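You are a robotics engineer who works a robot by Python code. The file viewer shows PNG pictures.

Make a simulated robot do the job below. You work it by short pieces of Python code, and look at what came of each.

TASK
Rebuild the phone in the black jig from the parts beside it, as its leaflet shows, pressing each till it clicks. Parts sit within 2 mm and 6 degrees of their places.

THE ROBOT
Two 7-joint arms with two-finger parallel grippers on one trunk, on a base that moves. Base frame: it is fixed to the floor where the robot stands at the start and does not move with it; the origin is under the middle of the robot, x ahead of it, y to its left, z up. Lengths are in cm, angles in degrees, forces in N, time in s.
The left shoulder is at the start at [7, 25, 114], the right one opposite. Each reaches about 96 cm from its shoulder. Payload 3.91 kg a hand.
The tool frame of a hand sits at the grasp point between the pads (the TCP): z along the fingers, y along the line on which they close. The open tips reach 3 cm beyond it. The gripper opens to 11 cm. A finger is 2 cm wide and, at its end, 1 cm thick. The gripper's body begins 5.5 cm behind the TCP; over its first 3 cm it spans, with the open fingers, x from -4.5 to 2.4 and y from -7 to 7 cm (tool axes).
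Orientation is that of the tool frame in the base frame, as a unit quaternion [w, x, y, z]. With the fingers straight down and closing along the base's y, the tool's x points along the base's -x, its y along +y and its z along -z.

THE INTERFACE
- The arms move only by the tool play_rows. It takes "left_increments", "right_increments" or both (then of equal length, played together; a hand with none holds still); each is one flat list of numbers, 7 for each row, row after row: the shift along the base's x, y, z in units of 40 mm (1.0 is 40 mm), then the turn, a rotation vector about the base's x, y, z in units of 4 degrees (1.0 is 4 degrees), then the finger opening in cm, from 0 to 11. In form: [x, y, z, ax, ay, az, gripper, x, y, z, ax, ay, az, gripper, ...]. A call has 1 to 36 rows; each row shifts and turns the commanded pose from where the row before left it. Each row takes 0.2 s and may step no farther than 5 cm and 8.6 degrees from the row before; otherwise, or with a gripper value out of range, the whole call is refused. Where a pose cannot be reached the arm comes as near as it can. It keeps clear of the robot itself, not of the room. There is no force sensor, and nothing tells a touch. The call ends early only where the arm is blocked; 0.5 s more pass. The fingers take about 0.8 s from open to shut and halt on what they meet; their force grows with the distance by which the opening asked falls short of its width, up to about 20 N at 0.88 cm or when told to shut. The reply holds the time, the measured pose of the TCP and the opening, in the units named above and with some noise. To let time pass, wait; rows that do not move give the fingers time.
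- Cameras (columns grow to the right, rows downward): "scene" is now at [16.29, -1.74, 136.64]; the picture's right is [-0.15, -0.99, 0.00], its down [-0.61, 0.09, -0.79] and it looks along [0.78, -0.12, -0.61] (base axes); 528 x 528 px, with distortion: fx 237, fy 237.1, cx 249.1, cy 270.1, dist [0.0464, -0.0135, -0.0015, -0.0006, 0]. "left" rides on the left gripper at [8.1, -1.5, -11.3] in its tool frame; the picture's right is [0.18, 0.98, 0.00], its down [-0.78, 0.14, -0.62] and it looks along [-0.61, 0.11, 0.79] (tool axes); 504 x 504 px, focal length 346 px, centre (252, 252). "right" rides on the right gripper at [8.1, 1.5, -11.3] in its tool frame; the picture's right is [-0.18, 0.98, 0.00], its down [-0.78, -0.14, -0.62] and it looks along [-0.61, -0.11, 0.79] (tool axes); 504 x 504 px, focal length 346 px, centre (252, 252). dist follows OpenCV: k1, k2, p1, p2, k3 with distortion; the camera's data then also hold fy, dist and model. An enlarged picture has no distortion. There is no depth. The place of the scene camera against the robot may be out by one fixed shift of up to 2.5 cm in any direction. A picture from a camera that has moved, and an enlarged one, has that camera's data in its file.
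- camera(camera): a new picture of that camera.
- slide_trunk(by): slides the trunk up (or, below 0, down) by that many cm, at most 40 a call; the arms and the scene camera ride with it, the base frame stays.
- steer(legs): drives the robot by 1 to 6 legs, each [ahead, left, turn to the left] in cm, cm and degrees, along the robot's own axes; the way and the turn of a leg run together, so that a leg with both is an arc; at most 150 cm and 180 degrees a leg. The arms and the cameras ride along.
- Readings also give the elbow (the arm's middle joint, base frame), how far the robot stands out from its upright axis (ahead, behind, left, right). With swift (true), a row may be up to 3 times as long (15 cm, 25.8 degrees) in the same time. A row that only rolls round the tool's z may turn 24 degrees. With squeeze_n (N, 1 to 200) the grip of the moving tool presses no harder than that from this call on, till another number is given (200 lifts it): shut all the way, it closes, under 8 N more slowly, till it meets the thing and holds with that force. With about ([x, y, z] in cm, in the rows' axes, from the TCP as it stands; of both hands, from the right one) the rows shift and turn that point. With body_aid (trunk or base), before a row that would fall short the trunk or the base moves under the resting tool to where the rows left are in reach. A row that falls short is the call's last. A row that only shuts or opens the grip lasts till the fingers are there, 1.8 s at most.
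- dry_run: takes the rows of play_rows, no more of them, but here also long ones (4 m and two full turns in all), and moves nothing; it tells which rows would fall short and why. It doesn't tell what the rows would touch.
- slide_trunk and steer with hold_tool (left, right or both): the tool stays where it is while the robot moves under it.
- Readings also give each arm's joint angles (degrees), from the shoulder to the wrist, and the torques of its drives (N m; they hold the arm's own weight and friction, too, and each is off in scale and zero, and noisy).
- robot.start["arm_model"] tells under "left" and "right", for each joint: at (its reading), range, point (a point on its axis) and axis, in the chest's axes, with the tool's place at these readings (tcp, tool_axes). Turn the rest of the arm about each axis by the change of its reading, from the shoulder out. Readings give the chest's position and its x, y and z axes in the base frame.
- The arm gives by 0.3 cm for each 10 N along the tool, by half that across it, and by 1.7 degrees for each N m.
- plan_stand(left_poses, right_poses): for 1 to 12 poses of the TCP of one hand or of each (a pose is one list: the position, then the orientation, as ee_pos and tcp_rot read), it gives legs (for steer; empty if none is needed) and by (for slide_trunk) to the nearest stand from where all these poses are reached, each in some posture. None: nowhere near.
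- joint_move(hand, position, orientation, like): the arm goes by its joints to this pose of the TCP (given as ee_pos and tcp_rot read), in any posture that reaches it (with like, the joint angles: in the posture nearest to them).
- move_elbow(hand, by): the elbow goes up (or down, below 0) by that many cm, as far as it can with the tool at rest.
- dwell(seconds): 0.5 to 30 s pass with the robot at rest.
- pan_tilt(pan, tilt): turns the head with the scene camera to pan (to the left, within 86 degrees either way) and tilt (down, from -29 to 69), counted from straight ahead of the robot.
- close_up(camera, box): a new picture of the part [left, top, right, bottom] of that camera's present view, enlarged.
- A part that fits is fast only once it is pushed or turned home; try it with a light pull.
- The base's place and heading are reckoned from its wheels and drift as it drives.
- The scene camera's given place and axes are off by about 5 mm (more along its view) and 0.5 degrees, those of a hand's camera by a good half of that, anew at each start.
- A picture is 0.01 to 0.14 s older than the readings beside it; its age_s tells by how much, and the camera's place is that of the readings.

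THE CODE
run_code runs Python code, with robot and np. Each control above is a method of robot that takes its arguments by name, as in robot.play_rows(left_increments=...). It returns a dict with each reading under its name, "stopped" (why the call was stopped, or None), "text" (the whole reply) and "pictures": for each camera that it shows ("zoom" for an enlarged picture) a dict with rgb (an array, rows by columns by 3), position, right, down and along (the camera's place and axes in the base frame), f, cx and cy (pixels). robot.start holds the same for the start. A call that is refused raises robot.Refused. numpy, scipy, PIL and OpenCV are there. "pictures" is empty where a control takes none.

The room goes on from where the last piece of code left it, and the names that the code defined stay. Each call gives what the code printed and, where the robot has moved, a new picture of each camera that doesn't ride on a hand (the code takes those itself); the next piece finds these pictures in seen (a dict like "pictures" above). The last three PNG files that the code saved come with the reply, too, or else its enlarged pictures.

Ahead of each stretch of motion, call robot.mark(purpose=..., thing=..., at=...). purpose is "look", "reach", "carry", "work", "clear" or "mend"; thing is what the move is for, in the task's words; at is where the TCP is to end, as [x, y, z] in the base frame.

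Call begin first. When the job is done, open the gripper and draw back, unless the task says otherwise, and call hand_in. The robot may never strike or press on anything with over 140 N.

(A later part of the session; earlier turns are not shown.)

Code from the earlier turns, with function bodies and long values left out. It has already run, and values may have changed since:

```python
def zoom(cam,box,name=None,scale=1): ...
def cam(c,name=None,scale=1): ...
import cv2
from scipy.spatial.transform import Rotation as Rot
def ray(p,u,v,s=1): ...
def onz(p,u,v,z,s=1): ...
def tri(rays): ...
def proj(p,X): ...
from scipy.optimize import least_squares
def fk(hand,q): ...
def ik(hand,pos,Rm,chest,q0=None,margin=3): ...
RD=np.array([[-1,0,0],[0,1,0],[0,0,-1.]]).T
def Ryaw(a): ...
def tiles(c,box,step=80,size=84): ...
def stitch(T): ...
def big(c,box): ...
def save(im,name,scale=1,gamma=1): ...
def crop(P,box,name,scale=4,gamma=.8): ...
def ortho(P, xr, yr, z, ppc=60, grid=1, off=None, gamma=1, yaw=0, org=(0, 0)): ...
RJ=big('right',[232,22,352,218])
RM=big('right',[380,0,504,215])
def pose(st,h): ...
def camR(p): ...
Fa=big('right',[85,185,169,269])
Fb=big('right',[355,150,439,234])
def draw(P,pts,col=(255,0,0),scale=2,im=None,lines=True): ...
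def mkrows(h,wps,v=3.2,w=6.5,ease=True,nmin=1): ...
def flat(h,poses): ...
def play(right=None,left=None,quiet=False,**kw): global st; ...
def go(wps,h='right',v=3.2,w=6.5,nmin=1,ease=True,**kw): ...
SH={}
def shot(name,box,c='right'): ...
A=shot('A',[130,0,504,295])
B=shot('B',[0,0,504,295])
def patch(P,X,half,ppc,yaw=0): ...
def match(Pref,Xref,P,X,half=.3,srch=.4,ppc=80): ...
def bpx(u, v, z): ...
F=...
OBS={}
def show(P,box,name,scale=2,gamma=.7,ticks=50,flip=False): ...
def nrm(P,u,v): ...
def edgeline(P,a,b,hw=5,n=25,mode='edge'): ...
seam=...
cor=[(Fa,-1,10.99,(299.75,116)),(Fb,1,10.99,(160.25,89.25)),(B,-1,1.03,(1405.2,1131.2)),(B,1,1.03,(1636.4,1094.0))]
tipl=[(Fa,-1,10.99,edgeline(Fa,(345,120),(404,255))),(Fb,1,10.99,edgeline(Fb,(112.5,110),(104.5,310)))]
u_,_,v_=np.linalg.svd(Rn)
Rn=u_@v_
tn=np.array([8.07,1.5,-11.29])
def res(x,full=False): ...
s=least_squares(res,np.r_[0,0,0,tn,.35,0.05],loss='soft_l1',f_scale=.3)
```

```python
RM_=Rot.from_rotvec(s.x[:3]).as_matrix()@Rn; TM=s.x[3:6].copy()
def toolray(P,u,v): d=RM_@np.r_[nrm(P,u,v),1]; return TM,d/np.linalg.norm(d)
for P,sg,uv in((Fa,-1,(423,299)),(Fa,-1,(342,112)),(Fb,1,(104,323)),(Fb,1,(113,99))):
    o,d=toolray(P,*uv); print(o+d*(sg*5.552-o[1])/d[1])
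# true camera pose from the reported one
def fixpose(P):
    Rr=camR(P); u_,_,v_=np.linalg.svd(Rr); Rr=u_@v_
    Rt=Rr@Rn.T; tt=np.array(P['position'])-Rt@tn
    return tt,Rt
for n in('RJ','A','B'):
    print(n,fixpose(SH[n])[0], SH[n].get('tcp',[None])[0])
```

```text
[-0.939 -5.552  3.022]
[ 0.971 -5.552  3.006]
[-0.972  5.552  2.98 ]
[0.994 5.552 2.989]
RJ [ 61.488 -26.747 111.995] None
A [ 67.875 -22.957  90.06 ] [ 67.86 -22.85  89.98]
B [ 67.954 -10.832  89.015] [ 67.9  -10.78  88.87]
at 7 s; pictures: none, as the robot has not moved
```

```python
def settool(P,t,R):
    P['T']=(np.array(t),np.array(R)); C=R@RM_
    P['position']=t+R@TM; P['right'],P['down'],P['along']=C[:,0],C[:,1],C[:,2]
def prep(P):
    if 'prior' not in P:
        t,R=fixpose(P)
        if 'tcp' in P:
            t=(t+P['tcp'][0])/2; R=Rot.from_matrix([R,P['tcp'][1]]).mean().as_matrix()
        P['prior']=(t,R); settool(P,t,R)
for n in SH: prep(SH[n])
GROUP={'RJ':'R1','RM':'R1'}
def BA(names,OBS,X0,level=(),fixX=(),sp=.07,sr=.15,fitf=False):
    gs=sorted({GROUP.get(n,n) for n in names}); rep={GROUP.get(n,n):n for n in names}
    ks=[k for k in OBS if k in fixX or sum(n in names for n in OBS[k])>=2]
    free=[k for k in ks if k not in fixX]
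    def unpack(x):
        T={g:(SH[rep[g]]['prior'][0]+x[6*i:6*i+3],Rot.from_rotvec(np.radians(x[6*i+3:6*i+6])).as_matrix()@SH[rep[g]]['prior'][1]) for i,g in enumerate(gs)}
        X={k:X0[k] for k in ks}; X.update({k:x[6*len(gs)+3*i:6*len(gs)+3*i+3] for i,k in enumerate(free)}); return T,X
    def f(x):
        T,X=unpack(x); r=[]; fs=1+x[-1] if fitf else 1
        C={g:((t+R@TM),R@RM_) for g,(t,R) in T.items()}
        for k in ks:
            for n,uv in OBS[k].items():
                if n not in names: continue
                c,Rc=C[GROUP.get(n,n)]; q=Rc.T@(X[k]-c); r+=list((q[:2]/q[2]*fs-nrm(SH[n],*uv))*SH[n]['f']/.4)
        for i in range(len(gs)): r+=list(x[6*i:6*i+3]/sp)+list(x[6*i+3:6*i+6]/sr)
        for grp in level:
            z=np.array([X[k][2] for k in grp if k in X]); r+=list((z-z.mean())/.002)
        r.append(x[-1]*(1 if fitf else 100)); return np.array(r)
    x0=np.r_[np.zeros(6*len(gs)),np.concatenate([X0[k] for k in free]) if free else [],0]
    s=least_squares(f,x0,loss='soft_l1',f_scale=2,max_nfev=60); T,X=unpack(s.x)
    for n in names: settool(SH[n],*T[GROUP.get(n,n)])
    for i,g in enumerate(gs): print(g,s.x[6*i:6*i+6])
    print('f',s.x[-1])
    return X
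XF={k:tri([ray(SH[n],*uv) for n,uv in o.items()])[0] for k,o in OBS.items() if len(o)>1}
LEV=[['p1','p2','p3','p4'],['o1','o2','o3','o4'],['s1','s2','s3','s4']]
XF=BA(['RJ','RM','A','B'],OBS,XF,LEV)
def rematch(k,ref,X,names,half=.3,srch=.15,thr=.85):
    o={ref:proj(SH[ref],X)}
    for n in names:
        if n==ref: continue
        Y,sc=match(SH[ref],X,SH[n],X,half=half,srch=srch)
        if Y is not None and sc>thr: o[n]=proj(SH[n],Y)
    return o
F['s3']=('B',None); XF['s3']=bpx(1274,862,80.3); OBS['s3']={'B':proj(B,XF['s3'])}
XF['s4']=onz(RJ,*OBS['s4']['RJ'],80.3); XF['s4']=onz(RJ,*OBS['s4']['RJ'],80.3)
for it in range(2):
    for k in list(XF):
        ref=F[k][0]; X=onz(SH[ref],*OBS[k][ref],XF[k][2]); XF[k]=X
        OBS[k]=rematch(k,ref,X,['RJ','RM','A','B'],half=.4 if k[0] in 'sm' else .3,srch=.3,thr=.8)
    XF.update(BA(['RJ','RM','A','B'],OBS,XF,LEV))
for k in XF: print(k,XF[k],{n:(proj(SH[n],XF[k])-uv).round(1).tolist() for n,uv in OBS[k].items()})
```

```text
A [-0.003  0.    -0.027  0.093 -0.034  0.068]
B [ 0.052 -0.042  0.011  0.045 -0.031  0.005]
R1 [-0.048  0.042  0.016  0.07   0.007  0.01 ]
f 0.0
A [ 0.009 -0.005 -0.027  0.067  0.016  0.07 ]
B [ 0.05  -0.067 -0.001  0.073 -0.095  0.035]
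R1 [-0.06   0.074  0.028 -0.004 -0.012 -0.007]
f 0.0
A [ 0.009 -0.004 -0.026  0.072  0.007  0.073]
B [ 0.053 -0.065  0.     0.064 -0.082  0.032]
R1 [-0.065  0.071  0.025  0.003 -0.026 -0.004]
f 0.0
p1 [ 71.023 -19.442  81.782] {'A': [0.2, 0.0], 'RJ': [0.1, -0.1], 'B': [-0.3, 0.1]}
p2 [ 71.309 -25.007  81.782] {'A': [0.0, 0.1], 'RJ': [0.1, -0.1], 'B': [-0.1, -0.0]}
p3 [ 63.849 -19.796  81.783] {'A': [-0.3, 0.0], 'RJ': [-0.1, 0.1], 'B': [0.4, -0.2]}
p4 [ 64.126 -25.365  81.782] {'A': [0.0, -0.0], 'RJ': [-0.0, 0.1]}
o1 [ 67.037 -23.033  81.777] {'A': [0.2, -0.0], 'RJ': [-0.1, 0.2], 'B': [-0.2, -0.0]}
o2 [ 67.073 -24.025  81.777] {'A': [0.0, -0.0], 'RJ': [0.1, 0.1], 'B': [-0.1, -0.0]}
o3 [ 71.197 -22.83   81.777] {'A': [-0.1, 0.0], 'RJ': [-0.0, -0.0], 'B': [0.1, -0.0]}
o4 [ 71.254 -23.83   81.777] {'A': [-0.1, 0.1], 'RJ': [-0.1, -0.0], 'B': [0.1, -0.1]}
s1 [ 78.059 -17.35   80.75 ] {'RJ': [0.1, -0.1], 'A': [-0.0, 0.1]}
s2 [ 78.539 -26.445  80.75 ] {'RJ': [-0.0, 0.2], 'A': [0.0, -0.1]}
motor [ 64.087 -10.04   81.228] {'B': [0.0, -0.0], 'RM': [-0.1, 0.0], 'A': [0.0, 0.0]}
fcam [68.084 -9.835 81.333] {'B': [0.0, 0.1], 'RM': [0.1, -0.1], 'A': [-0.0, -0.0]}
sim [67.696 -5.918 81.036] {'B': [0.0, 0.1], 'RM': [-0.0, -0.1]}
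mcam [63.193 -6.342 81.477] {'B': [0.0, -0.1], 'RM': [-0.0, 0.1]}
ypad [69.406 -2.065 80.962] {'B': [0.0, 0.0], 'RM': [-0.1, -0.1]}
opad [62.501 -1.822 80.927] {'B': [0.0, -0.1], 'RM': [-0.1, 0.3]}
sub [77.337 -4.467 80.978] {'B': [-0.1, -0.1], 'RM': [0.1, 0.1]}
s3 [ 59.236 -18.225  80.75 ] {'B': [-0.1, 0.3], 'RJ': [0.1, -0.8]}
s4 [ 59.589 -27.411  80.3  ] {'RJ': [-0.1, -0.1]}
at 7 s; pictures: none, as the robot has not moved
```

```python
def fitedge(P,a,b,z,hw=8):
    pts=edgeline(P,proj(P,[*a,z]),proj(P,[*b,z]),hw=hw,n=40); W=np.array([onz(P,u,v,z) for u,v in pts])[:,:2]
    c=W.mean(0); d=np.linalg.svd(W-c)[2][0]; d*=np.sign(d@(np.array(b)-a)); return c,d
ZF=81.78
E={k:fitedge(A,XF[a][:2],XF[b][:2],ZF) for k,(a,b) in {'L':('p3','p1'),'R':('p4','p2'),'N':('p4','p3')}.items()}
E['F']=fitedge(A,XF['o3'][:2],XF['p1'][:2],ZF)
for k,(c,d) in E.items(): print(k,c,np.degrees(np.arctan2(d[1],d[0])))
PSI=np.mean([np.degrees(np.arctan2(E[k][1][1],E[k][1][0]))-(90 if k in'NF' else 0) for k in 'LRN']); print(PSI)
RJm=Rot.from_euler('z',PSI,degrees=True).as_matrix()
ctr=(XF['s1']+XF['s2'])/2*.5+(XF['s3']+ (XF['s3']+XF['s2']-XF['s1']))/2*.5
ly=[(RJm.T@np.r_[E[k][0]-ctr[:2],0])[1] for k in'LR']; lx=[(RJm.T@np.r_[E[k][0]-ctr[:2],0])[0] for k in'NF']; print(ctr,ly,lx)
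ORG=ctr+RJm@np.array([0,np.mean(ly),0]); ORG[2]=ZF; print(ORG)
def J2W(p): return ORG+np.asarray(p,float)@RJm.T
def W2J(p): return (np.asarray(p,float)-ORG)@RJm
def oJ(P,xr,yr,h,ppc=150,grid=.5,gamma=.6): return ortho(P,xr,yr,ZF+h,ppc,grid,gamma=gamma,yaw=PSI,org=ORG[:2])
def sweep(Ps,box,hs,yawJ=True,ppc=100):
    sc=[]
    for h in hs:
        I=[cv2.GaussianBlur((oJ(P,box[:2],box[2:],h,ppc,0,1) if yawJ else ortho(P,box[:2],box[2:],h,ppc,0)).astype(np.float32).mean(2),(0,0),1) for P in Ps]
        a,b=[(i-i.mean())/i.std() for i in I]; sc.append((a*b).mean())
    i=int(np.argmax(sc)); return round(float(hs[i]),3),round(float(sc[i]),2)
save(oJ(A,(0,9),(-4.3,4.3),0.1),'a.png'); save(oJ(B,(0,9),(-4.3,4.3),0.1),'b.png')
```

```text
L [ 67.163 -19.627] 2.8731342820133605
R [ 67.454 -25.222] 2.853953397378491
N [ 63.997 -22.545] 92.8870816444933
F [ 71.141 -21.123] 92.9070295018308
2.8713897746283865
[ 68.887 -22.335  80.75 ] [np.float64(2.7912651351547764), np.float64(-2.8121998670516892)] [np.float64(-4.894662024091722), np.float64(2.3111959833651454)]
[ 68.888 -22.345  81.78 ]
at 7 s; pictures: a.png, b.png
```

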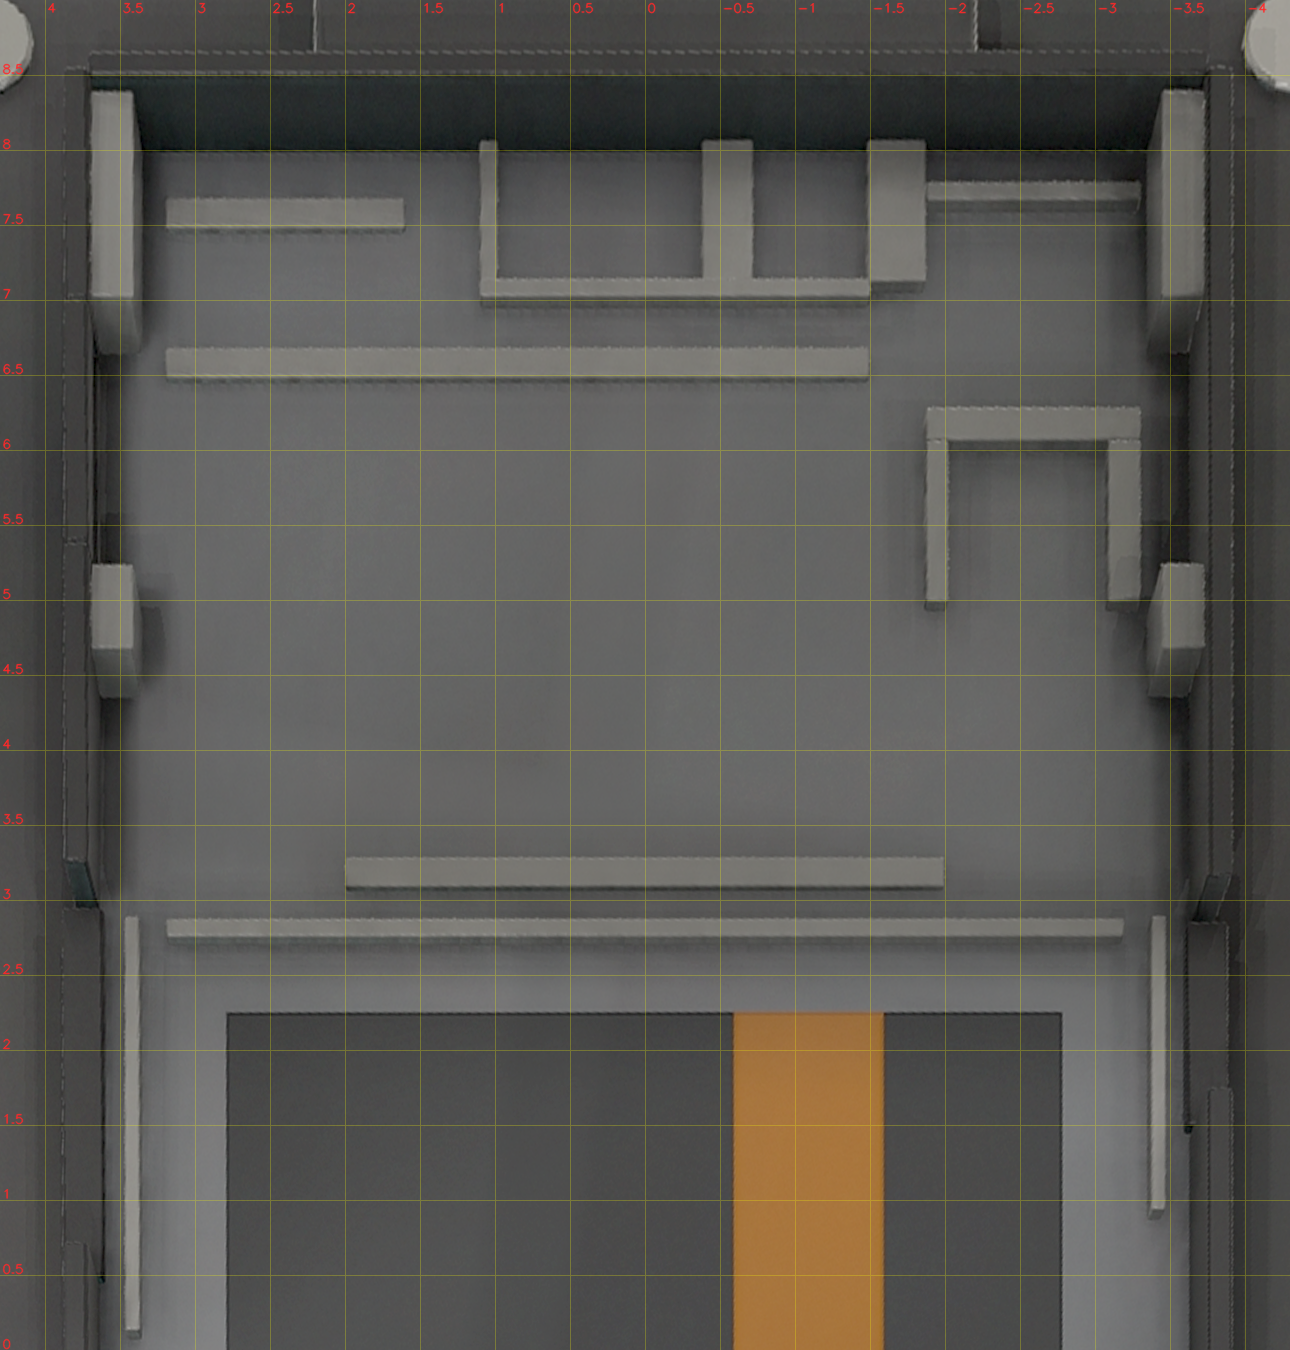

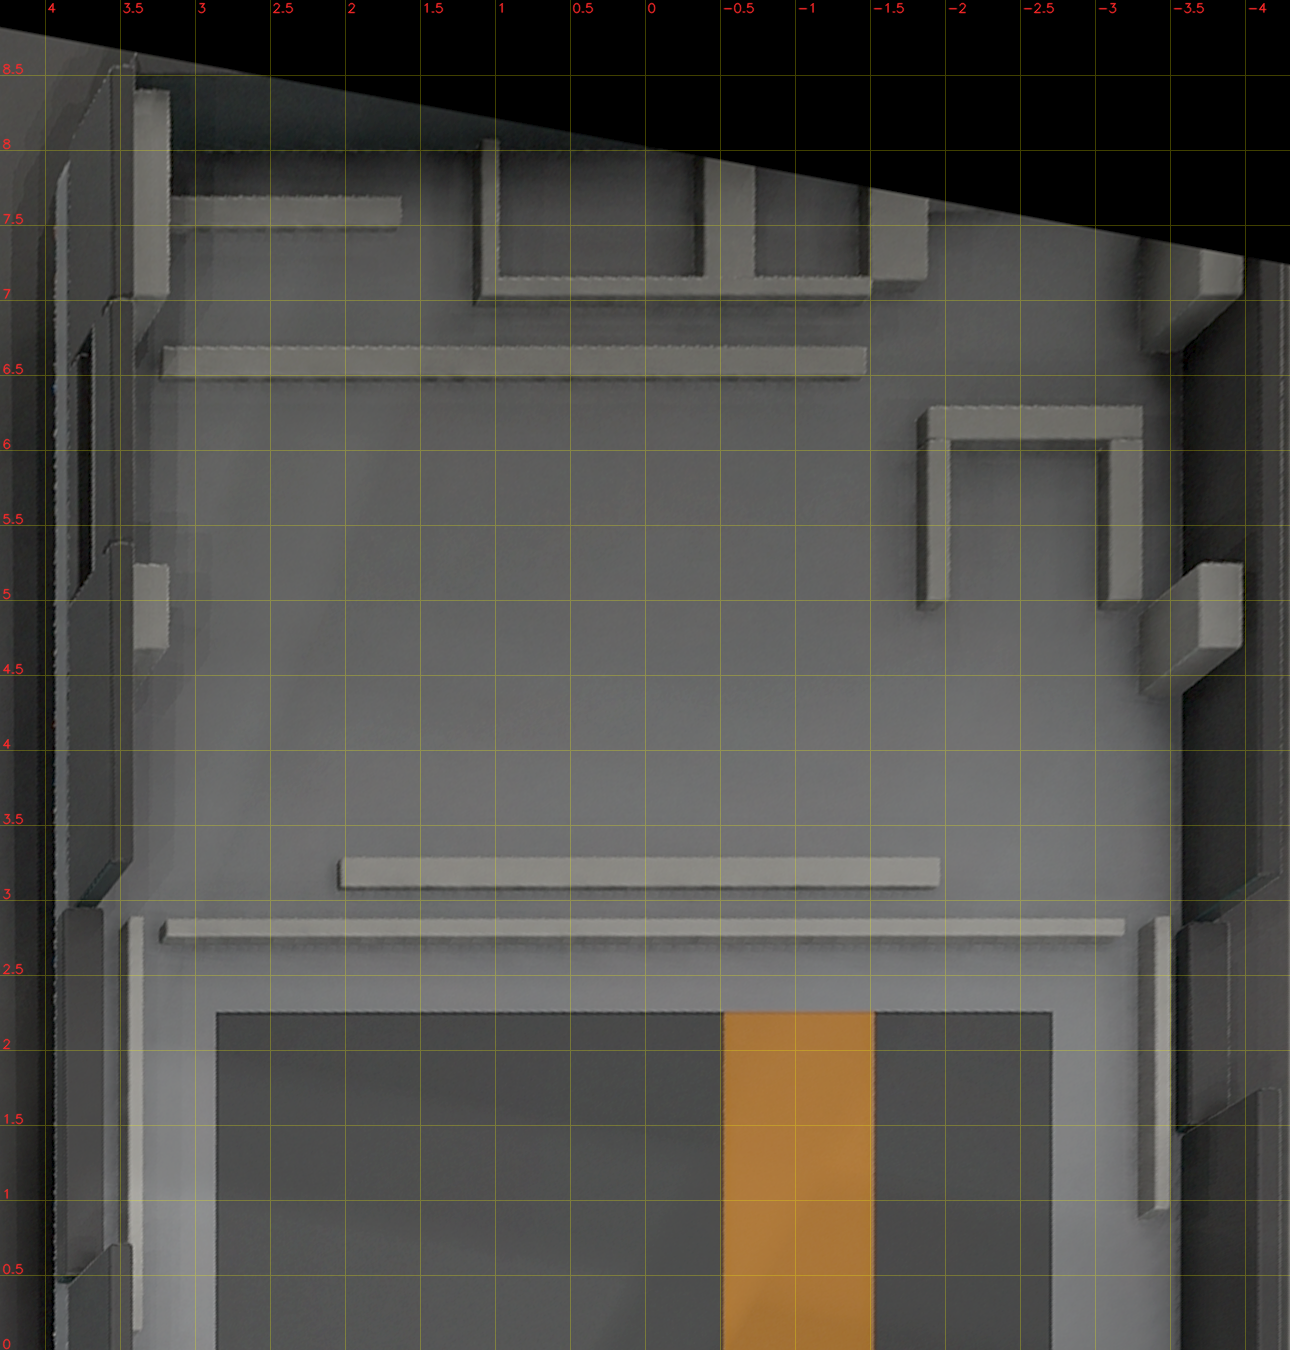

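```python
def pk(P,uv,xr,yr,h,ppc):
    X=J2W([xr[1]-uv[1]/ppc,yr[1]-uv[0]/ppc,h]); o=P['position']; d=X-o; return o,d/np.linalg.norm(d)
def tj(a,b,P1=None,P2=None,xr=(0,9),yr=(-4.3,4.3),h=.1,ppc=150):
    X,e=tri([pk(P1 or A,a,xr,yr,h,ppc),pk(P2 or B,b,xr,yr,h,ppc)]); return W2J(X)
for k,(a,b) in {'Lwall far notch out':((65,860),(110,861)),'in':((88,860),(132,861)),'Lwall near notch out':((64,1243),(110,1244)),'Lsill':((63,908),(63,908)),'Lsill in':((103,908),(103,908)),
 'Lrib far':((125,917),(130,917)),'Lrib far in':((138,917),(143,917)),'Lrib near':((127,1330),(132,1330)),
 'Rrib far in':((1153,916),(1156,917)),'Rrib out':((1165,916),(1169,917)),'Rrib near':((1151,1209),(1155,1209)),
 'Rsill in':((1188,922),(1188,923)),'Rsill out':((1228,922),(1227,923)),'Rwall far in':((1209,875),(1258,875)),'Rwall near in':((1209,1088),(1258,1088)),'Rwall near out':((1232,1088),(1280,1088)),
 'Lpost':((133,565),(168,565)),'Lpost n':((133,647),(168,647)),'Rpost':((1162,563),(1200,563)),'Lpost2 n':((133,296),(168,296)),'Lpost2 f':((133,91),(168,91)),
 'mb rib':((943,857),(939,857)),'mb rib2':((867,347),(867,347)),'batt rib':((1123,919),(1124,919)),'U far':((1140,407),(1142,407)),'U in L':((947,440),(950,440)),'U in R':((1108,440),(1111,440)),'U end':((947,600),(950,600)),
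 'ear L':((497,278),(499,276)),'ear R':((703,278),(706,276)),'fc L':((753,278),(755,276)),'fc R':((870,278),(872,276)),'blk':((925,281),(928,279)),'top':((497,141),(499,141)),
 'Ltop far':((88,68),(133,66)),'sim far':((65,295),(110,298)),'sim near':((65,541),(110,542))}.items(): print(k,tj(a,b))
save(oJ(A,(-9,0),(-4.3,4.3),0.1),'a.png'); save(oJ(B,(-9,0),(-4.3,4.3),0.1),'b.png')
```

```text
Lwall far notch out [2.968 3.798 0.562]
in [2.975 3.649 0.551]
Lwall near notch out [0.471 3.803 0.571]
Lsill [2.947 3.88  0.1  ]
Lsill in [2.947 3.613 0.1  ]
Lrib far [2.854 3.46  0.152]
Lrib far in [2.854 3.373 0.152]
Lrib near [0.108 3.447 0.152]
Rrib far in [ 2.87  -3.379  0.133]
Rrib out [ 2.863 -3.457  0.143]
Rrib near [ 0.919 -3.365  0.14 ]
Rsill in [ 2.848 -3.619  0.103]
Rsill out [ 2.855 -3.888  0.093]
Rwall far in [ 2.859 -3.647  0.584]
Rwall near in [ 1.475 -3.647  0.584]
Rwall near out [ 1.481 -3.799  0.574]
Lpost [4.967 3.368 0.46 ]
Lpost n [4.43  3.368 0.46 ]
Rpost [ 4.965 -3.364  0.479]
Lpost2 n [6.726 3.368 0.46 ]
Lpost2 f [8.068 3.368 0.46 ]
mb rib [ 3.313 -1.993  0.059]
mb rib2 [ 6.687 -1.48   0.1  ]
batt rib [ 2.867 -3.185  0.11 ]
U far [ 6.27  -3.296  0.12 ]
U in L [ 6.043 -2.009  0.131]
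U in R [ 6.043 -3.081  0.131]
U end [ 4.978 -2.009  0.131]
ear L [7.139 0.987 0.118]
ear R [ 7.131 -0.385  0.127]
fc L [ 7.139 -0.719  0.117]
fc R [ 7.14  -1.498  0.116]
blk [ 7.111 -1.863  0.126]
top [8.042 0.987 0.121]
Ltop far [8.134 3.649 0.56 ]
sim far [6.637 3.797 0.564]
sim near [5.044 3.797 0.562]
at 7 s; pictures: a.png, b.png
```

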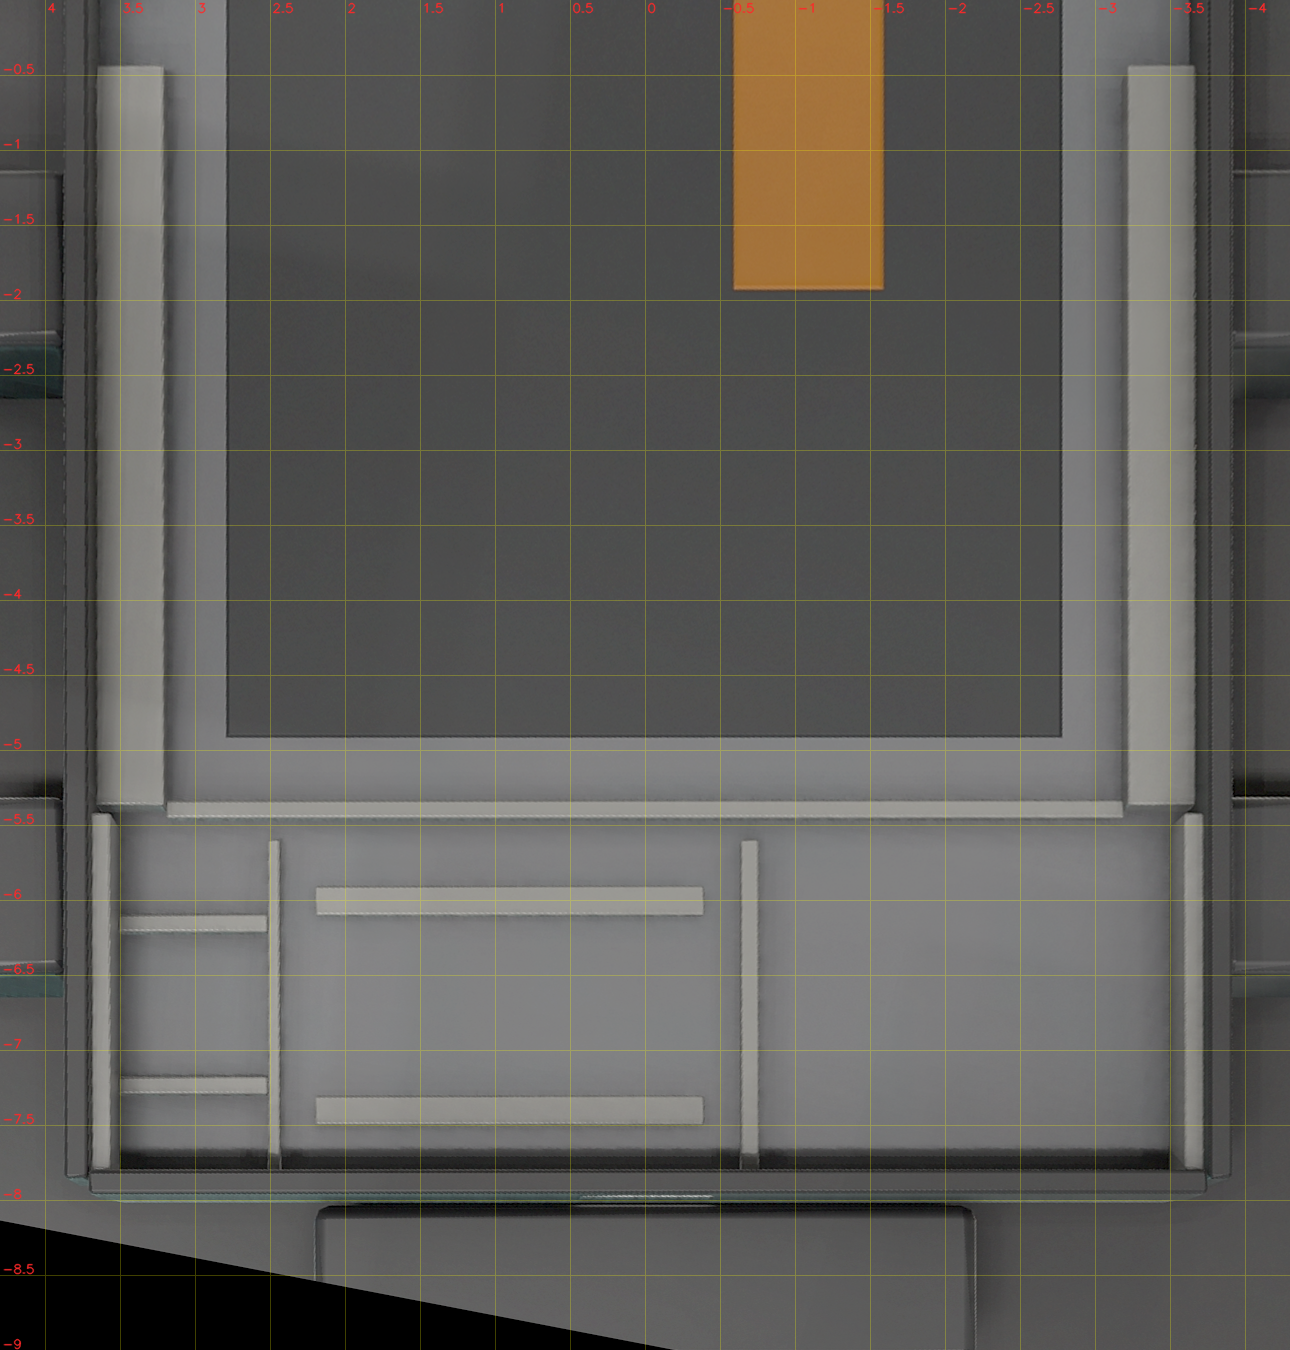

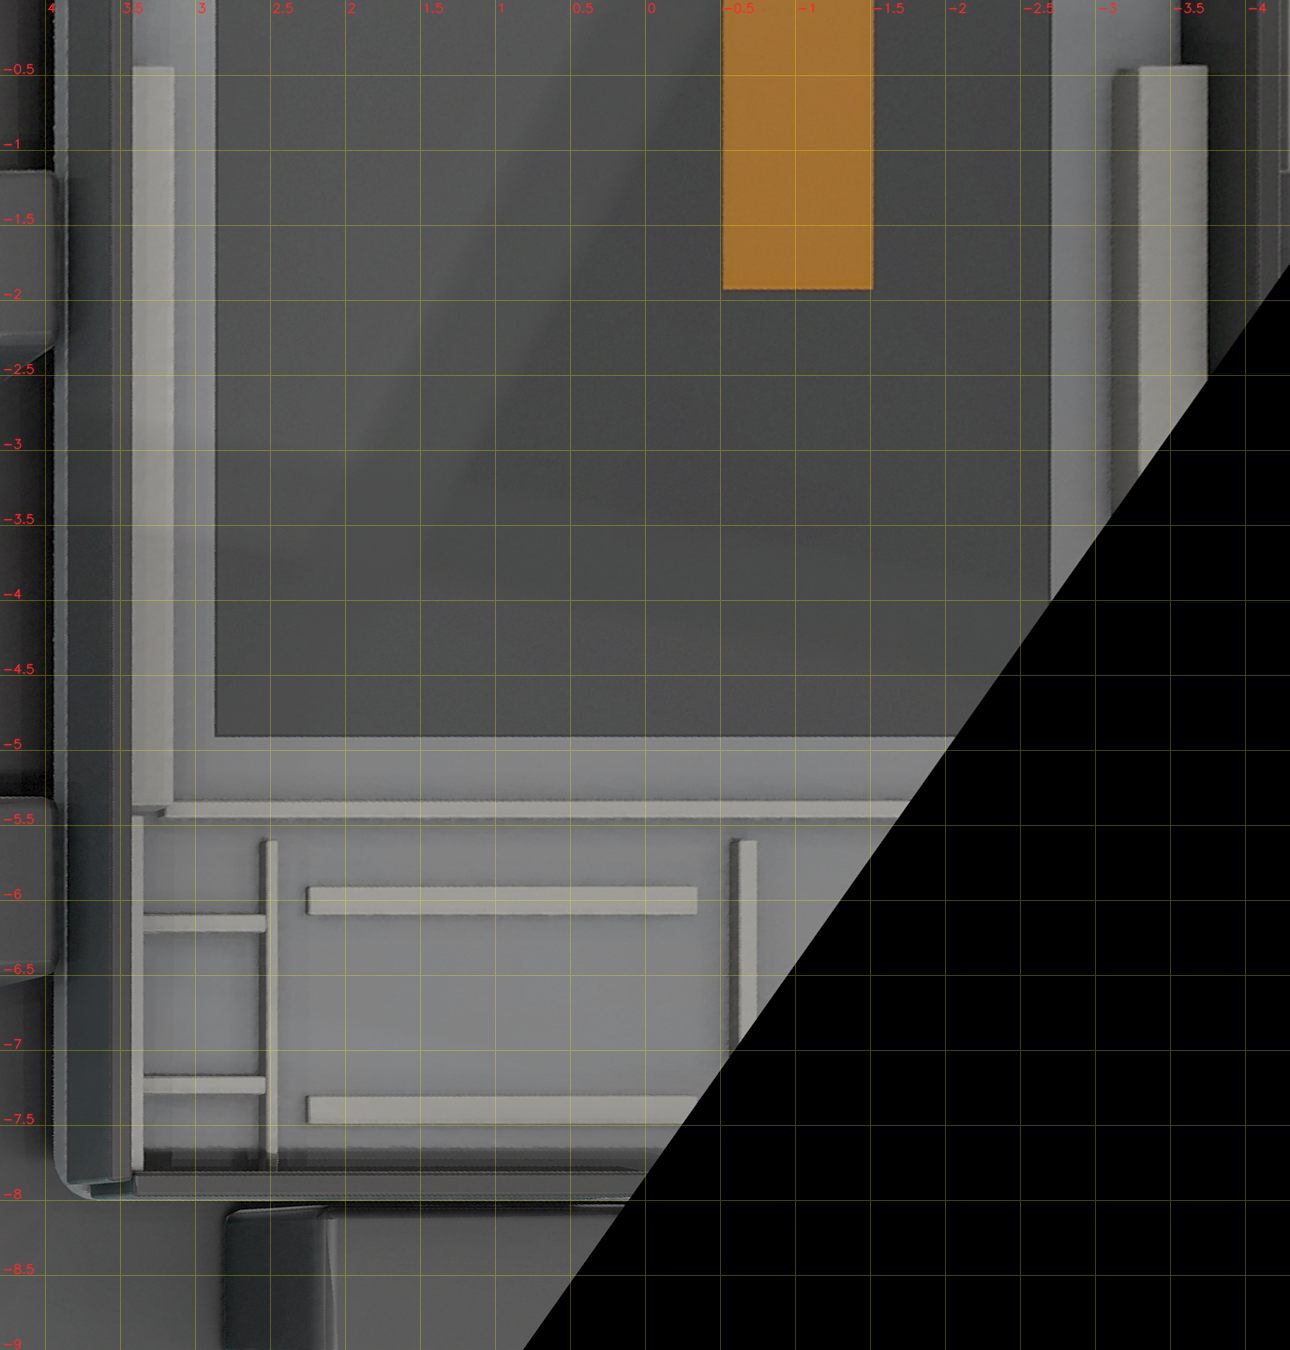

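```python
def side(*ims):
    h=max(i.shape[0] for i in ims); return np.hstack([np.pad(i,((0,h-i.shape[0]),(0,6),(0,0))) for i in ims])
def oW(P,xr,yr,z,ppc=200,grid=.5,gamma=.7): return ortho(P,xr,yr,z,ppc,grid,gamma=gamma)
save(side(oW(B,(65.3,70.5),(-3,0),80.95),oW(RM,(65.3,70.5),(-3,0),80.95)),'a.png')
save(side(oW(B,(59,63.5),(-3.5,-.5),80.95),oW(RM,(59,63.5),(-3.5,-.5),80.95)),'b.png')
print(B['position'],RM['position'])
```

```text
[ 59.512  -9.776 100.756] [ 52.969 -25.354 123.821]
at 7 s; pictures: a.png, b.png
```

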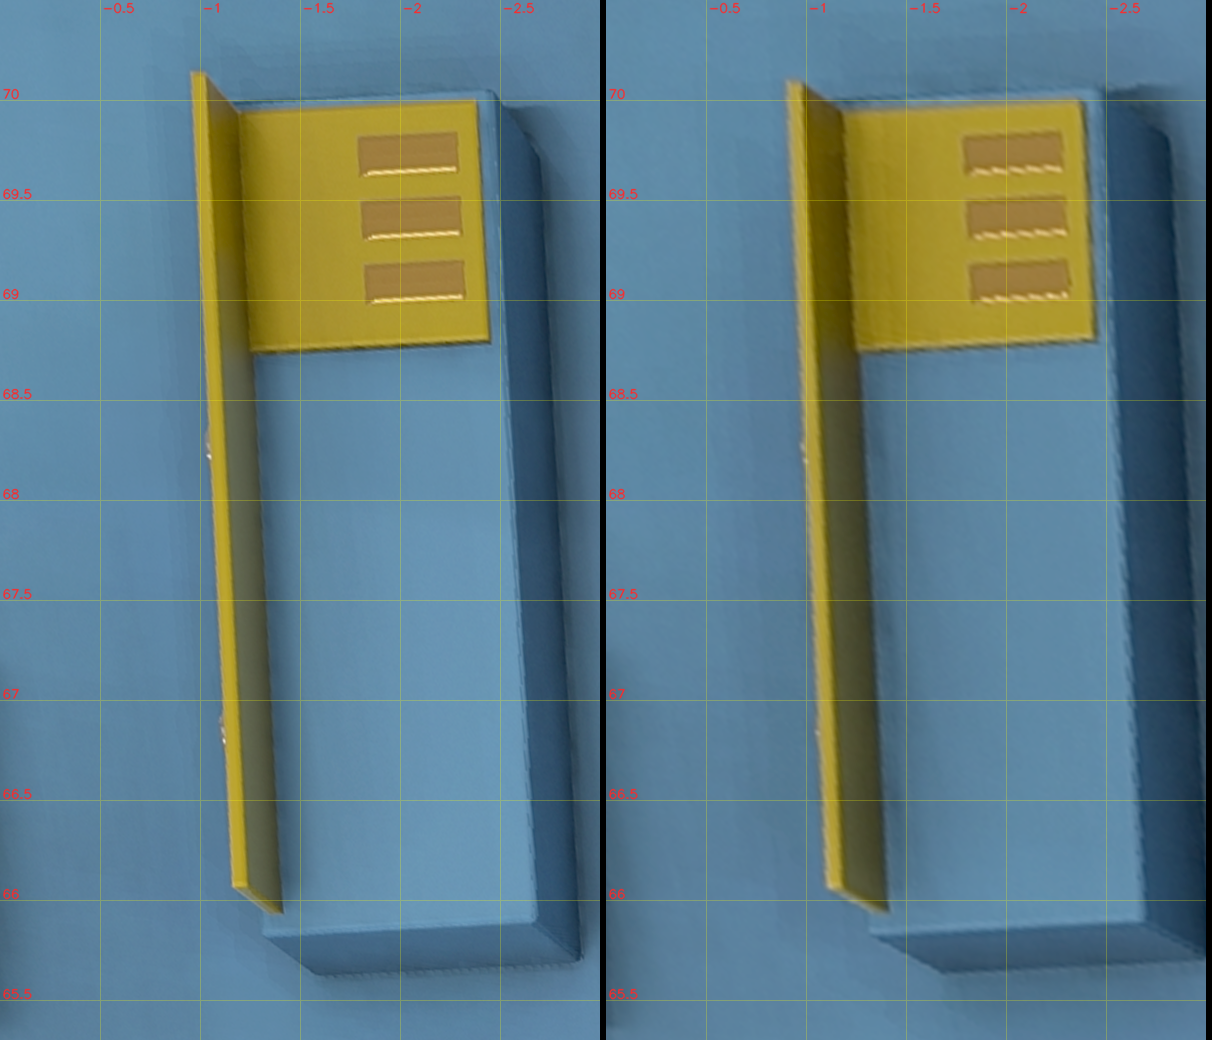

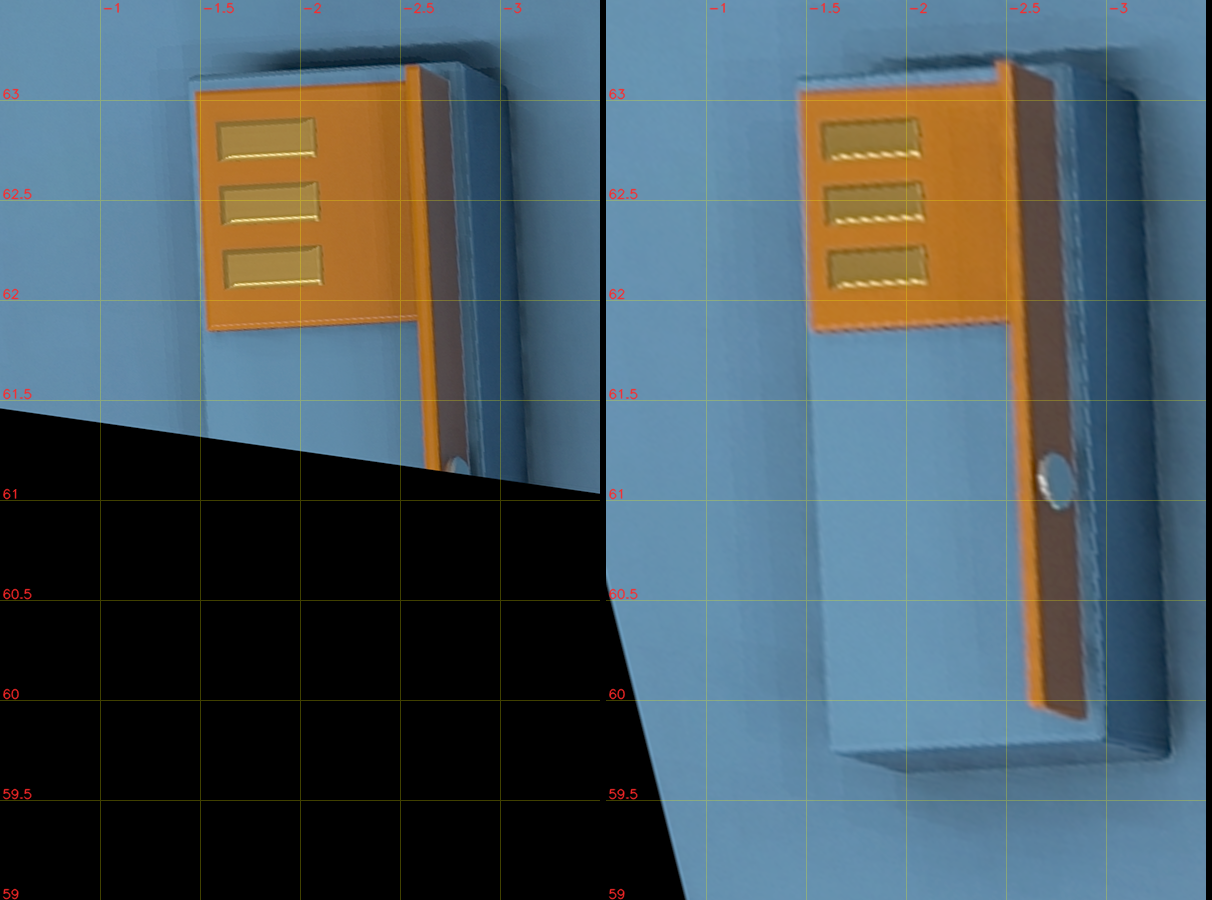

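```python
MAP={k:dict(X=XF[k].copy(),ref=F[k][0],half=.4 if k[0] in 'sm' else .3,on=True) for k in XF}
MAP['s4']['X']=onz(RJ,*OBS['s4']['RJ'],80.75)
def localize(name,verbose=True,thr=.85,srch=.4):
    P=SH[name]; prep(P); t0,R0=P['prior']
    for it,sr in enumerate((srch,.12)):
        ob={}
        for k,m in MAP.items():
            if not m['on']: continue
            if m['ref']==name: continue
            Y,sc=match(SH[m['ref']],m['X'],P,m['X'],half=m['half'],srch=sr)
            if Y is not None and sc>thr: ob[k]=proj(P,Y)
        if len(ob)<1: print('no features'); return P['T']
        Xs=np.array([MAP[k]['X'] for k in ob]); uv=np.array([nrm(P,*ob[k]) for k in ob]); wt=np.array([MAP[k].get('sig',.6) for k in ob])[:,None]
        def f(x):
            R=Rot.from_rotvec(np.radians(x[3:])).as_matrix()@R0; c=t0+x[:3]+R@TM; q=(Xs-c)@(R@RM_)
            return np.r_[((q[:,:2]/q[:,2:]-uv)*P['f']/wt).ravel(),x[:3]/.07,x[3:]/.12]
        s=least_squares(f,np.zeros(6),loss='soft_l1',f_scale=1.5); s=least_squares(f,s.x,loss='cauchy',f_scale=2)
        settool(P,t0+s.x[:3],Rot.from_rotvec(np.radians(s.x[3:])).as_matrix()@R0)
    e=np.linalg.norm(s.fun[:-6].reshape(-1,2)*wt,axis=1)
    for k,ee in zip(ob,e):
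        if ee<4: OBS.setdefault(k,{})[name]=ob[k]
    t,R=P['T']
    if verbose: print(name,'n',len(ob),'res med %.1f'%np.median(e),{k:round(float(v),1) for k,v in zip(ob,e) if v>1.5},'d prior',s.x.round(2),'\n  T',t,'rpy',rpy(R),'| T-cmd',t-P['cmd'][0],np.degrees(Rot.from_matrix(R@P['cmd'][1].T).as_rotvec()).round(2))
    return P['T']
def rpy(R): return Rot.from_matrix(R@RD.T).as_euler('xyz',degrees=True).round(2)
def addf(k,ref,X,half=.3,sig=.6):
    MAP[k]=dict(X=np.array(X,float),ref=ref,half=half,on=True,sig=sig); OBS[k]={ref:proj(SH[ref],np.array(X,float))}
for k,(u,v,z) in {'cs1':(101,604,80.98),'cs2':(41,397,80.98),'cin':(38,533,80.98),'simA':(458,429,81.02),'simB':(519,464,81.02),'shA':(433,209,81.1),'shB':(504,200,81.1),'usb':(504,107,81.25),'cab':(297,222,81.1)}.items(): addf(k,'B',bpx(u,v,z),sig=3)
robot.mark(purpose="reach",thing="yellow side-key flex",at=[67.46,-1.28,84.1])
go([([67.6,-3,86.6],Ryaw(3.1),1.0),([67.55,-1.42,85.4],None,None)])
C=shot('C',[0,0,504,295]); localize('C')
save(C['rgb'][::-1,::-1],'a.png',.5,.7)
```

```text
right t 8.6 cmd [67.55 -1.42 85.4 ] err [-0.19  0.22  0.  ] rot [-0.23 -0.12 -0.35] w 1.03
C n 9 res med 1.0 {} d prior [-0.01  0.01 -0.04  0.02  0.05  0.09] 
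  T [67.388 -1.197 85.374] rpy [-0.12 -0.01  2.91] | T-cmd [-0.162  0.223 -0.026] [-0.12 -0.02 -0.19]
at 9 s; pictures: scene, a.png
```

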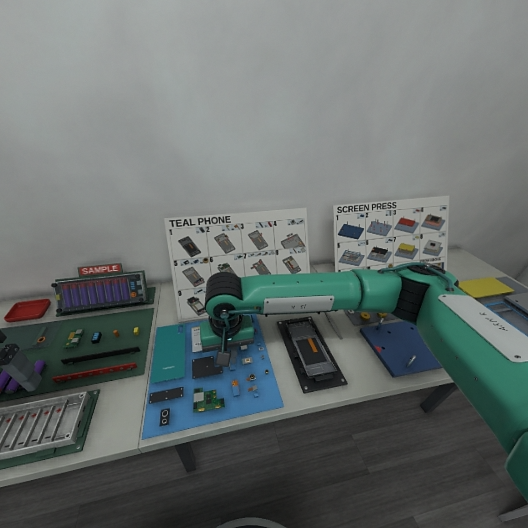

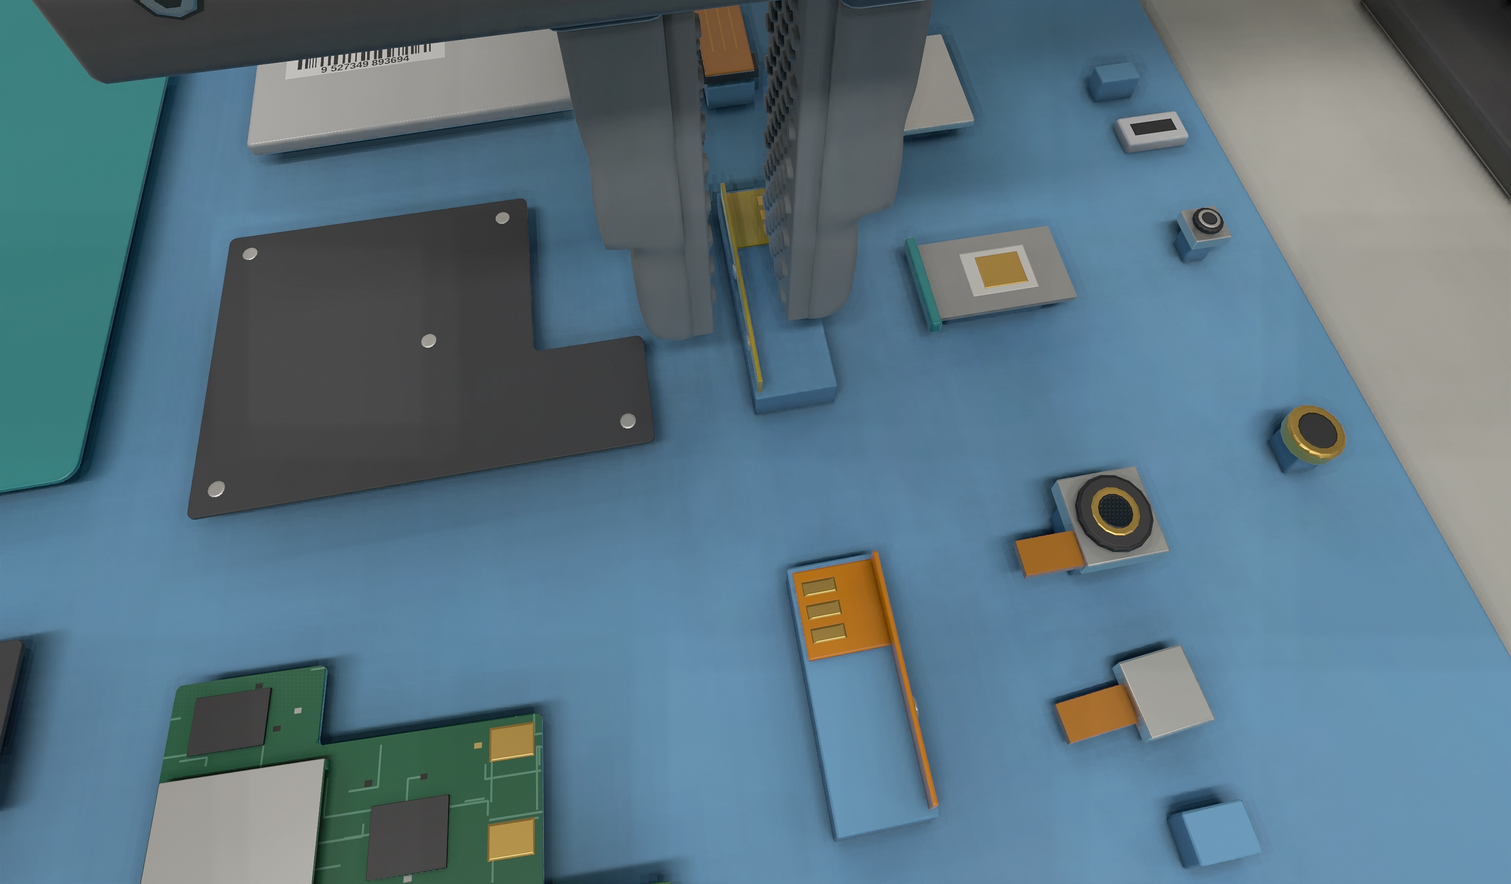

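```python
def fpx(P,u,v,z,s=.5):
    H,W=P['rgb'].shape[:2]; return onz(P,W-u/s,H-v/s,z)
for k,(u,v,z,hf) in {'cs3':(428,341,80.98,.3),'cs4':(250,254,80.98,.3),'cs5':(216,489,80.98,.3),'mb1':(512,741,81.0,.45),'mb2':(512,838,81.0,.45),'ear':(1152,126,80.55,.45),'st1':(1221,830,80.89,.5),'st2':(1116,73,80.89,.45),'uw':(1180,648,80.75,.25),'uw2':(1213,718,80.75,.25)}.items(): addf(k,'C',fpx(C,u,v,z),half=hf,sig=3)
def refine(names,keys=None,srch=.3,thr=.85,fix=()):
    for k in (keys or []):
        m=MAP[k]; o=rematch(k,m['ref'],m['X'],names,half=m['half'],srch=srch,thr=thr)
        OBS[k].update(o)
        if len(OBS[k])>1: m['X']=tri([ray(SH[n],*uv) for n,uv in OBS[k].items()])[0]; m['X']=onz(SH[m['ref']],*OBS[k][m['ref']],m['X'][2])
def doBA(names,fix=()):
    X=BA(names,OBS,{k:m['X'] for k,m in MAP.items()},LEV,fixX=fix)
    for k in X: MAP[k]['X']=np.array(X[k])
FIX=['p1','p2','p3','p4','o1','o2','o3','o4','s1','s2','s3']
mk=[k for k in MAP if k not in FIX and k!='s4']
for it in range(2):
    refine(['RM','A','B','C'],mk,srch=.3 if it==0 else .12); doBA(['RJ','RM','A','B','C'],FIX)
for k in mk:
    if len(OBS[k])>1: MAP[k]['sig']=.7
    print(k,MAP[k]['X'],{n:float(np.linalg.norm(proj(SH[n],MAP[k]['X'])-uv).round(1)) for n,uv in OBS[k].items()})
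print(C['T'][0],rpy(C['T'][1]))
save(side(oW(B,(65.3,70.5),(-2.5,-.5),81.32,250),oW(C,(65.3,70.5),(-2.5,-.5),81.32,250)),'a.png')
```

```text
A [ 0.01  -0.003 -0.027  0.065  0.005  0.063]
B [ 0.055 -0.064  0.003  0.066 -0.065  0.026]
C [-0.01   0.016 -0.055  0.004  0.048  0.112]
R1 [-0.072  0.047  0.011  0.046 -0.046  0.014]
f 0.0
A [ 0.009 -0.006 -0.028  0.085 -0.002  0.073]
B [ 0.054 -0.064  0.002  0.065 -0.075  0.028]
C [-0.011  0.019 -0.054 -0.008  0.069  0.115]
R1 [-0.06   0.07   0.023  0.006 -0.018 -0.003]
f 0.0
motor [ 64.087 -10.038  81.225] {'B': 0.1, 'RM': 0.1, 'A': 0.0, 'C': 0.1}
fcam [68.085 -9.834 81.332] {'B': 0.0, 'RM': 0.1, 'A': 0.0}
sim [67.702 -5.912 81.023] {'B': 0.1, 'RM': 0.1, 'C': 0.0}
mcam [63.2   -6.333 81.454] {'B': 0.2, 'RM': 0.3, 'C': 0.2}
ypad [69.409 -2.063 80.962] {'B': 0.0, 'RM': 0.0}
opad [62.496 -1.824 80.933] {'B': 0.4, 'RM': 0.3, 'C': 0.2}
sub [77.346 -4.469 80.958] {'B': 0.3, 'RM': 0.5}
cs1 [65.716  0.869 80.958] {'B': 0.1, 'C': 0.1}
cs2 [69.904  2.965 80.98 ] {'B': 0.1, 'C': 0.1}
cin [67.141  2.291 80.98 ] {'B': 0.2}
simA [68.071 -5.293 81.025] {'B': 0.0, 'C': 0.0, 'RM': 0.0}
simB [67.205 -6.473 81.023] {'B': 0.1, 'C': 0.0, 'RM': 0.1}
shA [73.344 -4.577 81.068] {'B': 0.1, 'RM': 0.1}
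shB [73.361 -6.17  81.094] {'B': 0.3, 'C': 0.2, 'RM': 0.5}
usb [75.993 -6.174 81.237] {'B': 0.3, 'RM': 0.8, 'A': 0.1}
cab [73.313 -1.642 81.193] {'B': 0.1, 'RM': 0.1}
cs3 [67.533  4.152 80.98 ] {'C': 0.3}
cs4 [69.67   7.448 80.98 ] {'C': 0.4}
cs5 [65.378  7.239 80.98 ] {'C': 0.4}
mb1 [61.373  2.62  81.   ] {'C': 0.4}
mb2 [60.278  2.6   81.   ] {'C': 0.5}
ear [ 70.858 -10.064  80.539] {'C': 0.1, 'RM': 0.2, 'A': 0.2}
st1 [59.223 -6.547 80.89 ] {'C': 0.4}
st2 [72.059 -9.628 80.89 ] {'C': 0.1}
uw [61.393 -6.888 80.75 ] {'C': 0.2}
uw2 [60.481 -7.01  80.75 ] {'C': 0.3}
[67.389 -1.191 85.363] [-0.15  0.01  2.94]
at 9 s; pictures: a.png
```

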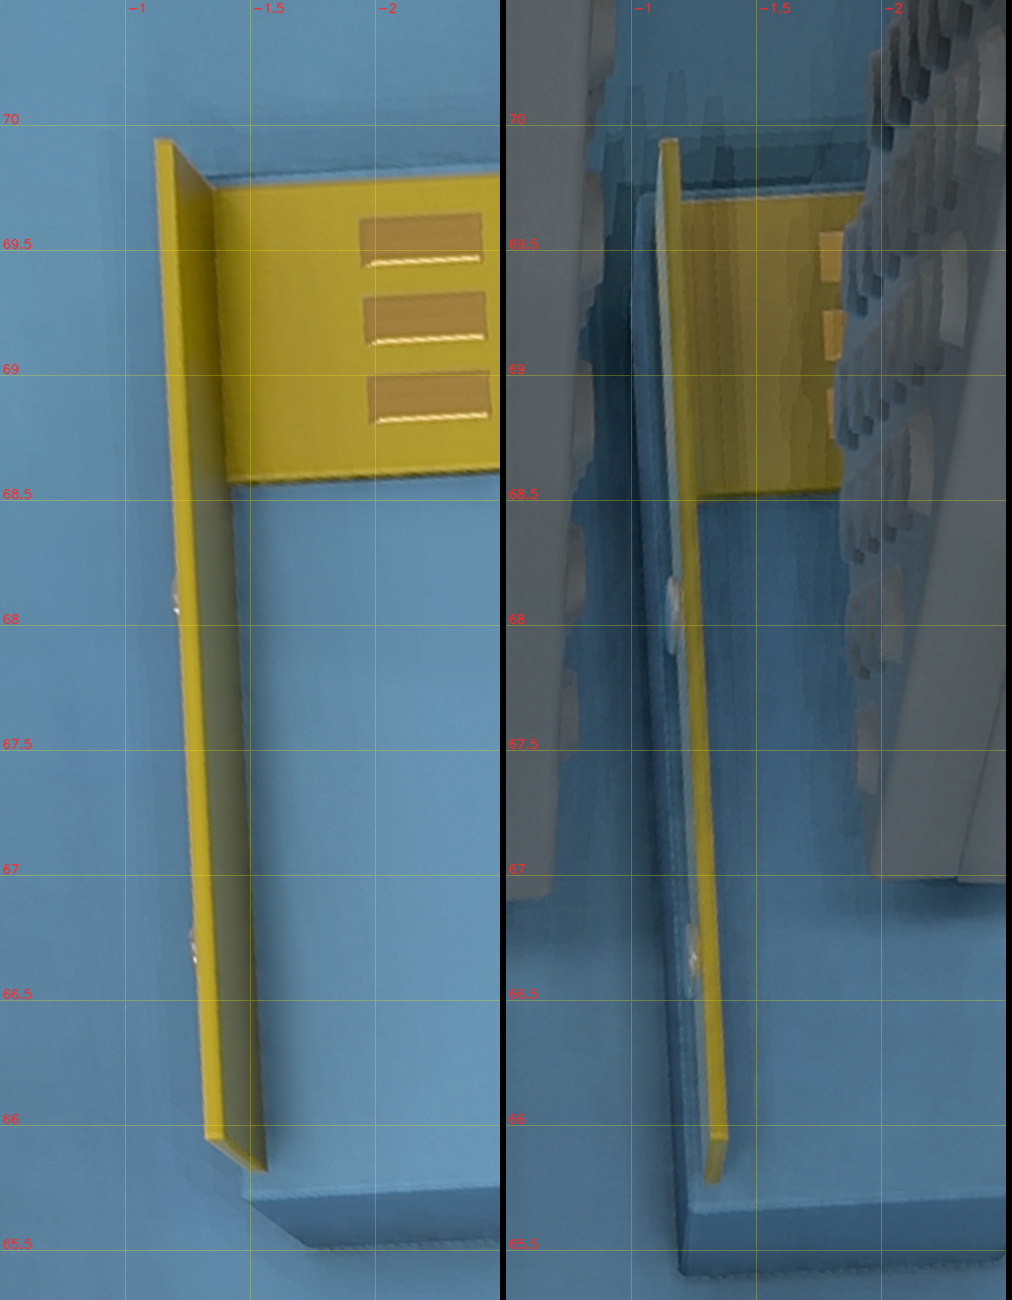

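```python
def errs(P):
    t,R=P['T']; return t-P['cmd'][0], R@P['cmd'][1].T
def aim(P,t,R):
    e,Re=errs(P); return np.array(t,float)-e, Re.T@R
NS=[0]
def look(box=(60,20,444,295),name=None,verbose=True):
    NS[0]+=1; name=name or 'v%d'%NS[0]; P=shot(name,list(box)); P['name']=name; localize(name,verbose); return P
def tipview(P,name='a.png',box=(1130,850,1930,1650),scale=1.5,lines=(),gamma=.7):
    l,t,r,b=box; ox=P['cx']-1512; oy=P['cy']-1512
    l,r=int(round(l+ox)),int(round(r+ox)); t,b=int(round(t+oy)),int(round(b+oy)); l=max(l,0); t=max(t,0)
    im=P['rgb'][t:b,l:r]; im=(255*(im/255.)**gamma).astype(np.uint8); im=cv2.resize(im,None,fx=scale,fy=scale,interpolation=cv2.INTER_CUBIC)
    for pts,col in lines:
        uv=(proj(P,np.array(pts))-[l,t])*scale-.5
        cv2.polylines(im,[np.round(uv*16).astype(np.int32)],False,col,1,cv2.LINE_AA,4)
    im=np.ascontiguousarray(im[::-1,::-1])
    if name: save(im,name)
    return im
p,R_=aim(C,[67.45,-1.277,84.135],Ryaw(2.8))
go([(p,R_,0.7)],v=.6)
V=look(); tipview(V)
```

```text
right t 9.7 cmd [67.611 -1.506 84.172] err [-0.321  0.186  0.028] rot [-0.38 -0.01 -0.21] w 0.68
v1 n 14 res med 0.2 {} d prior [ 0.01 -0.01 -0.12  0.    0.07  0.1 ] 
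  T [67.414 -1.289 84.155] rpy [-0.18  0.05  2.94] | T-cmd [-0.197  0.216 -0.016] [-0.33  0.04 -0.02]
at 10 s; pictures: scene, a.png
```

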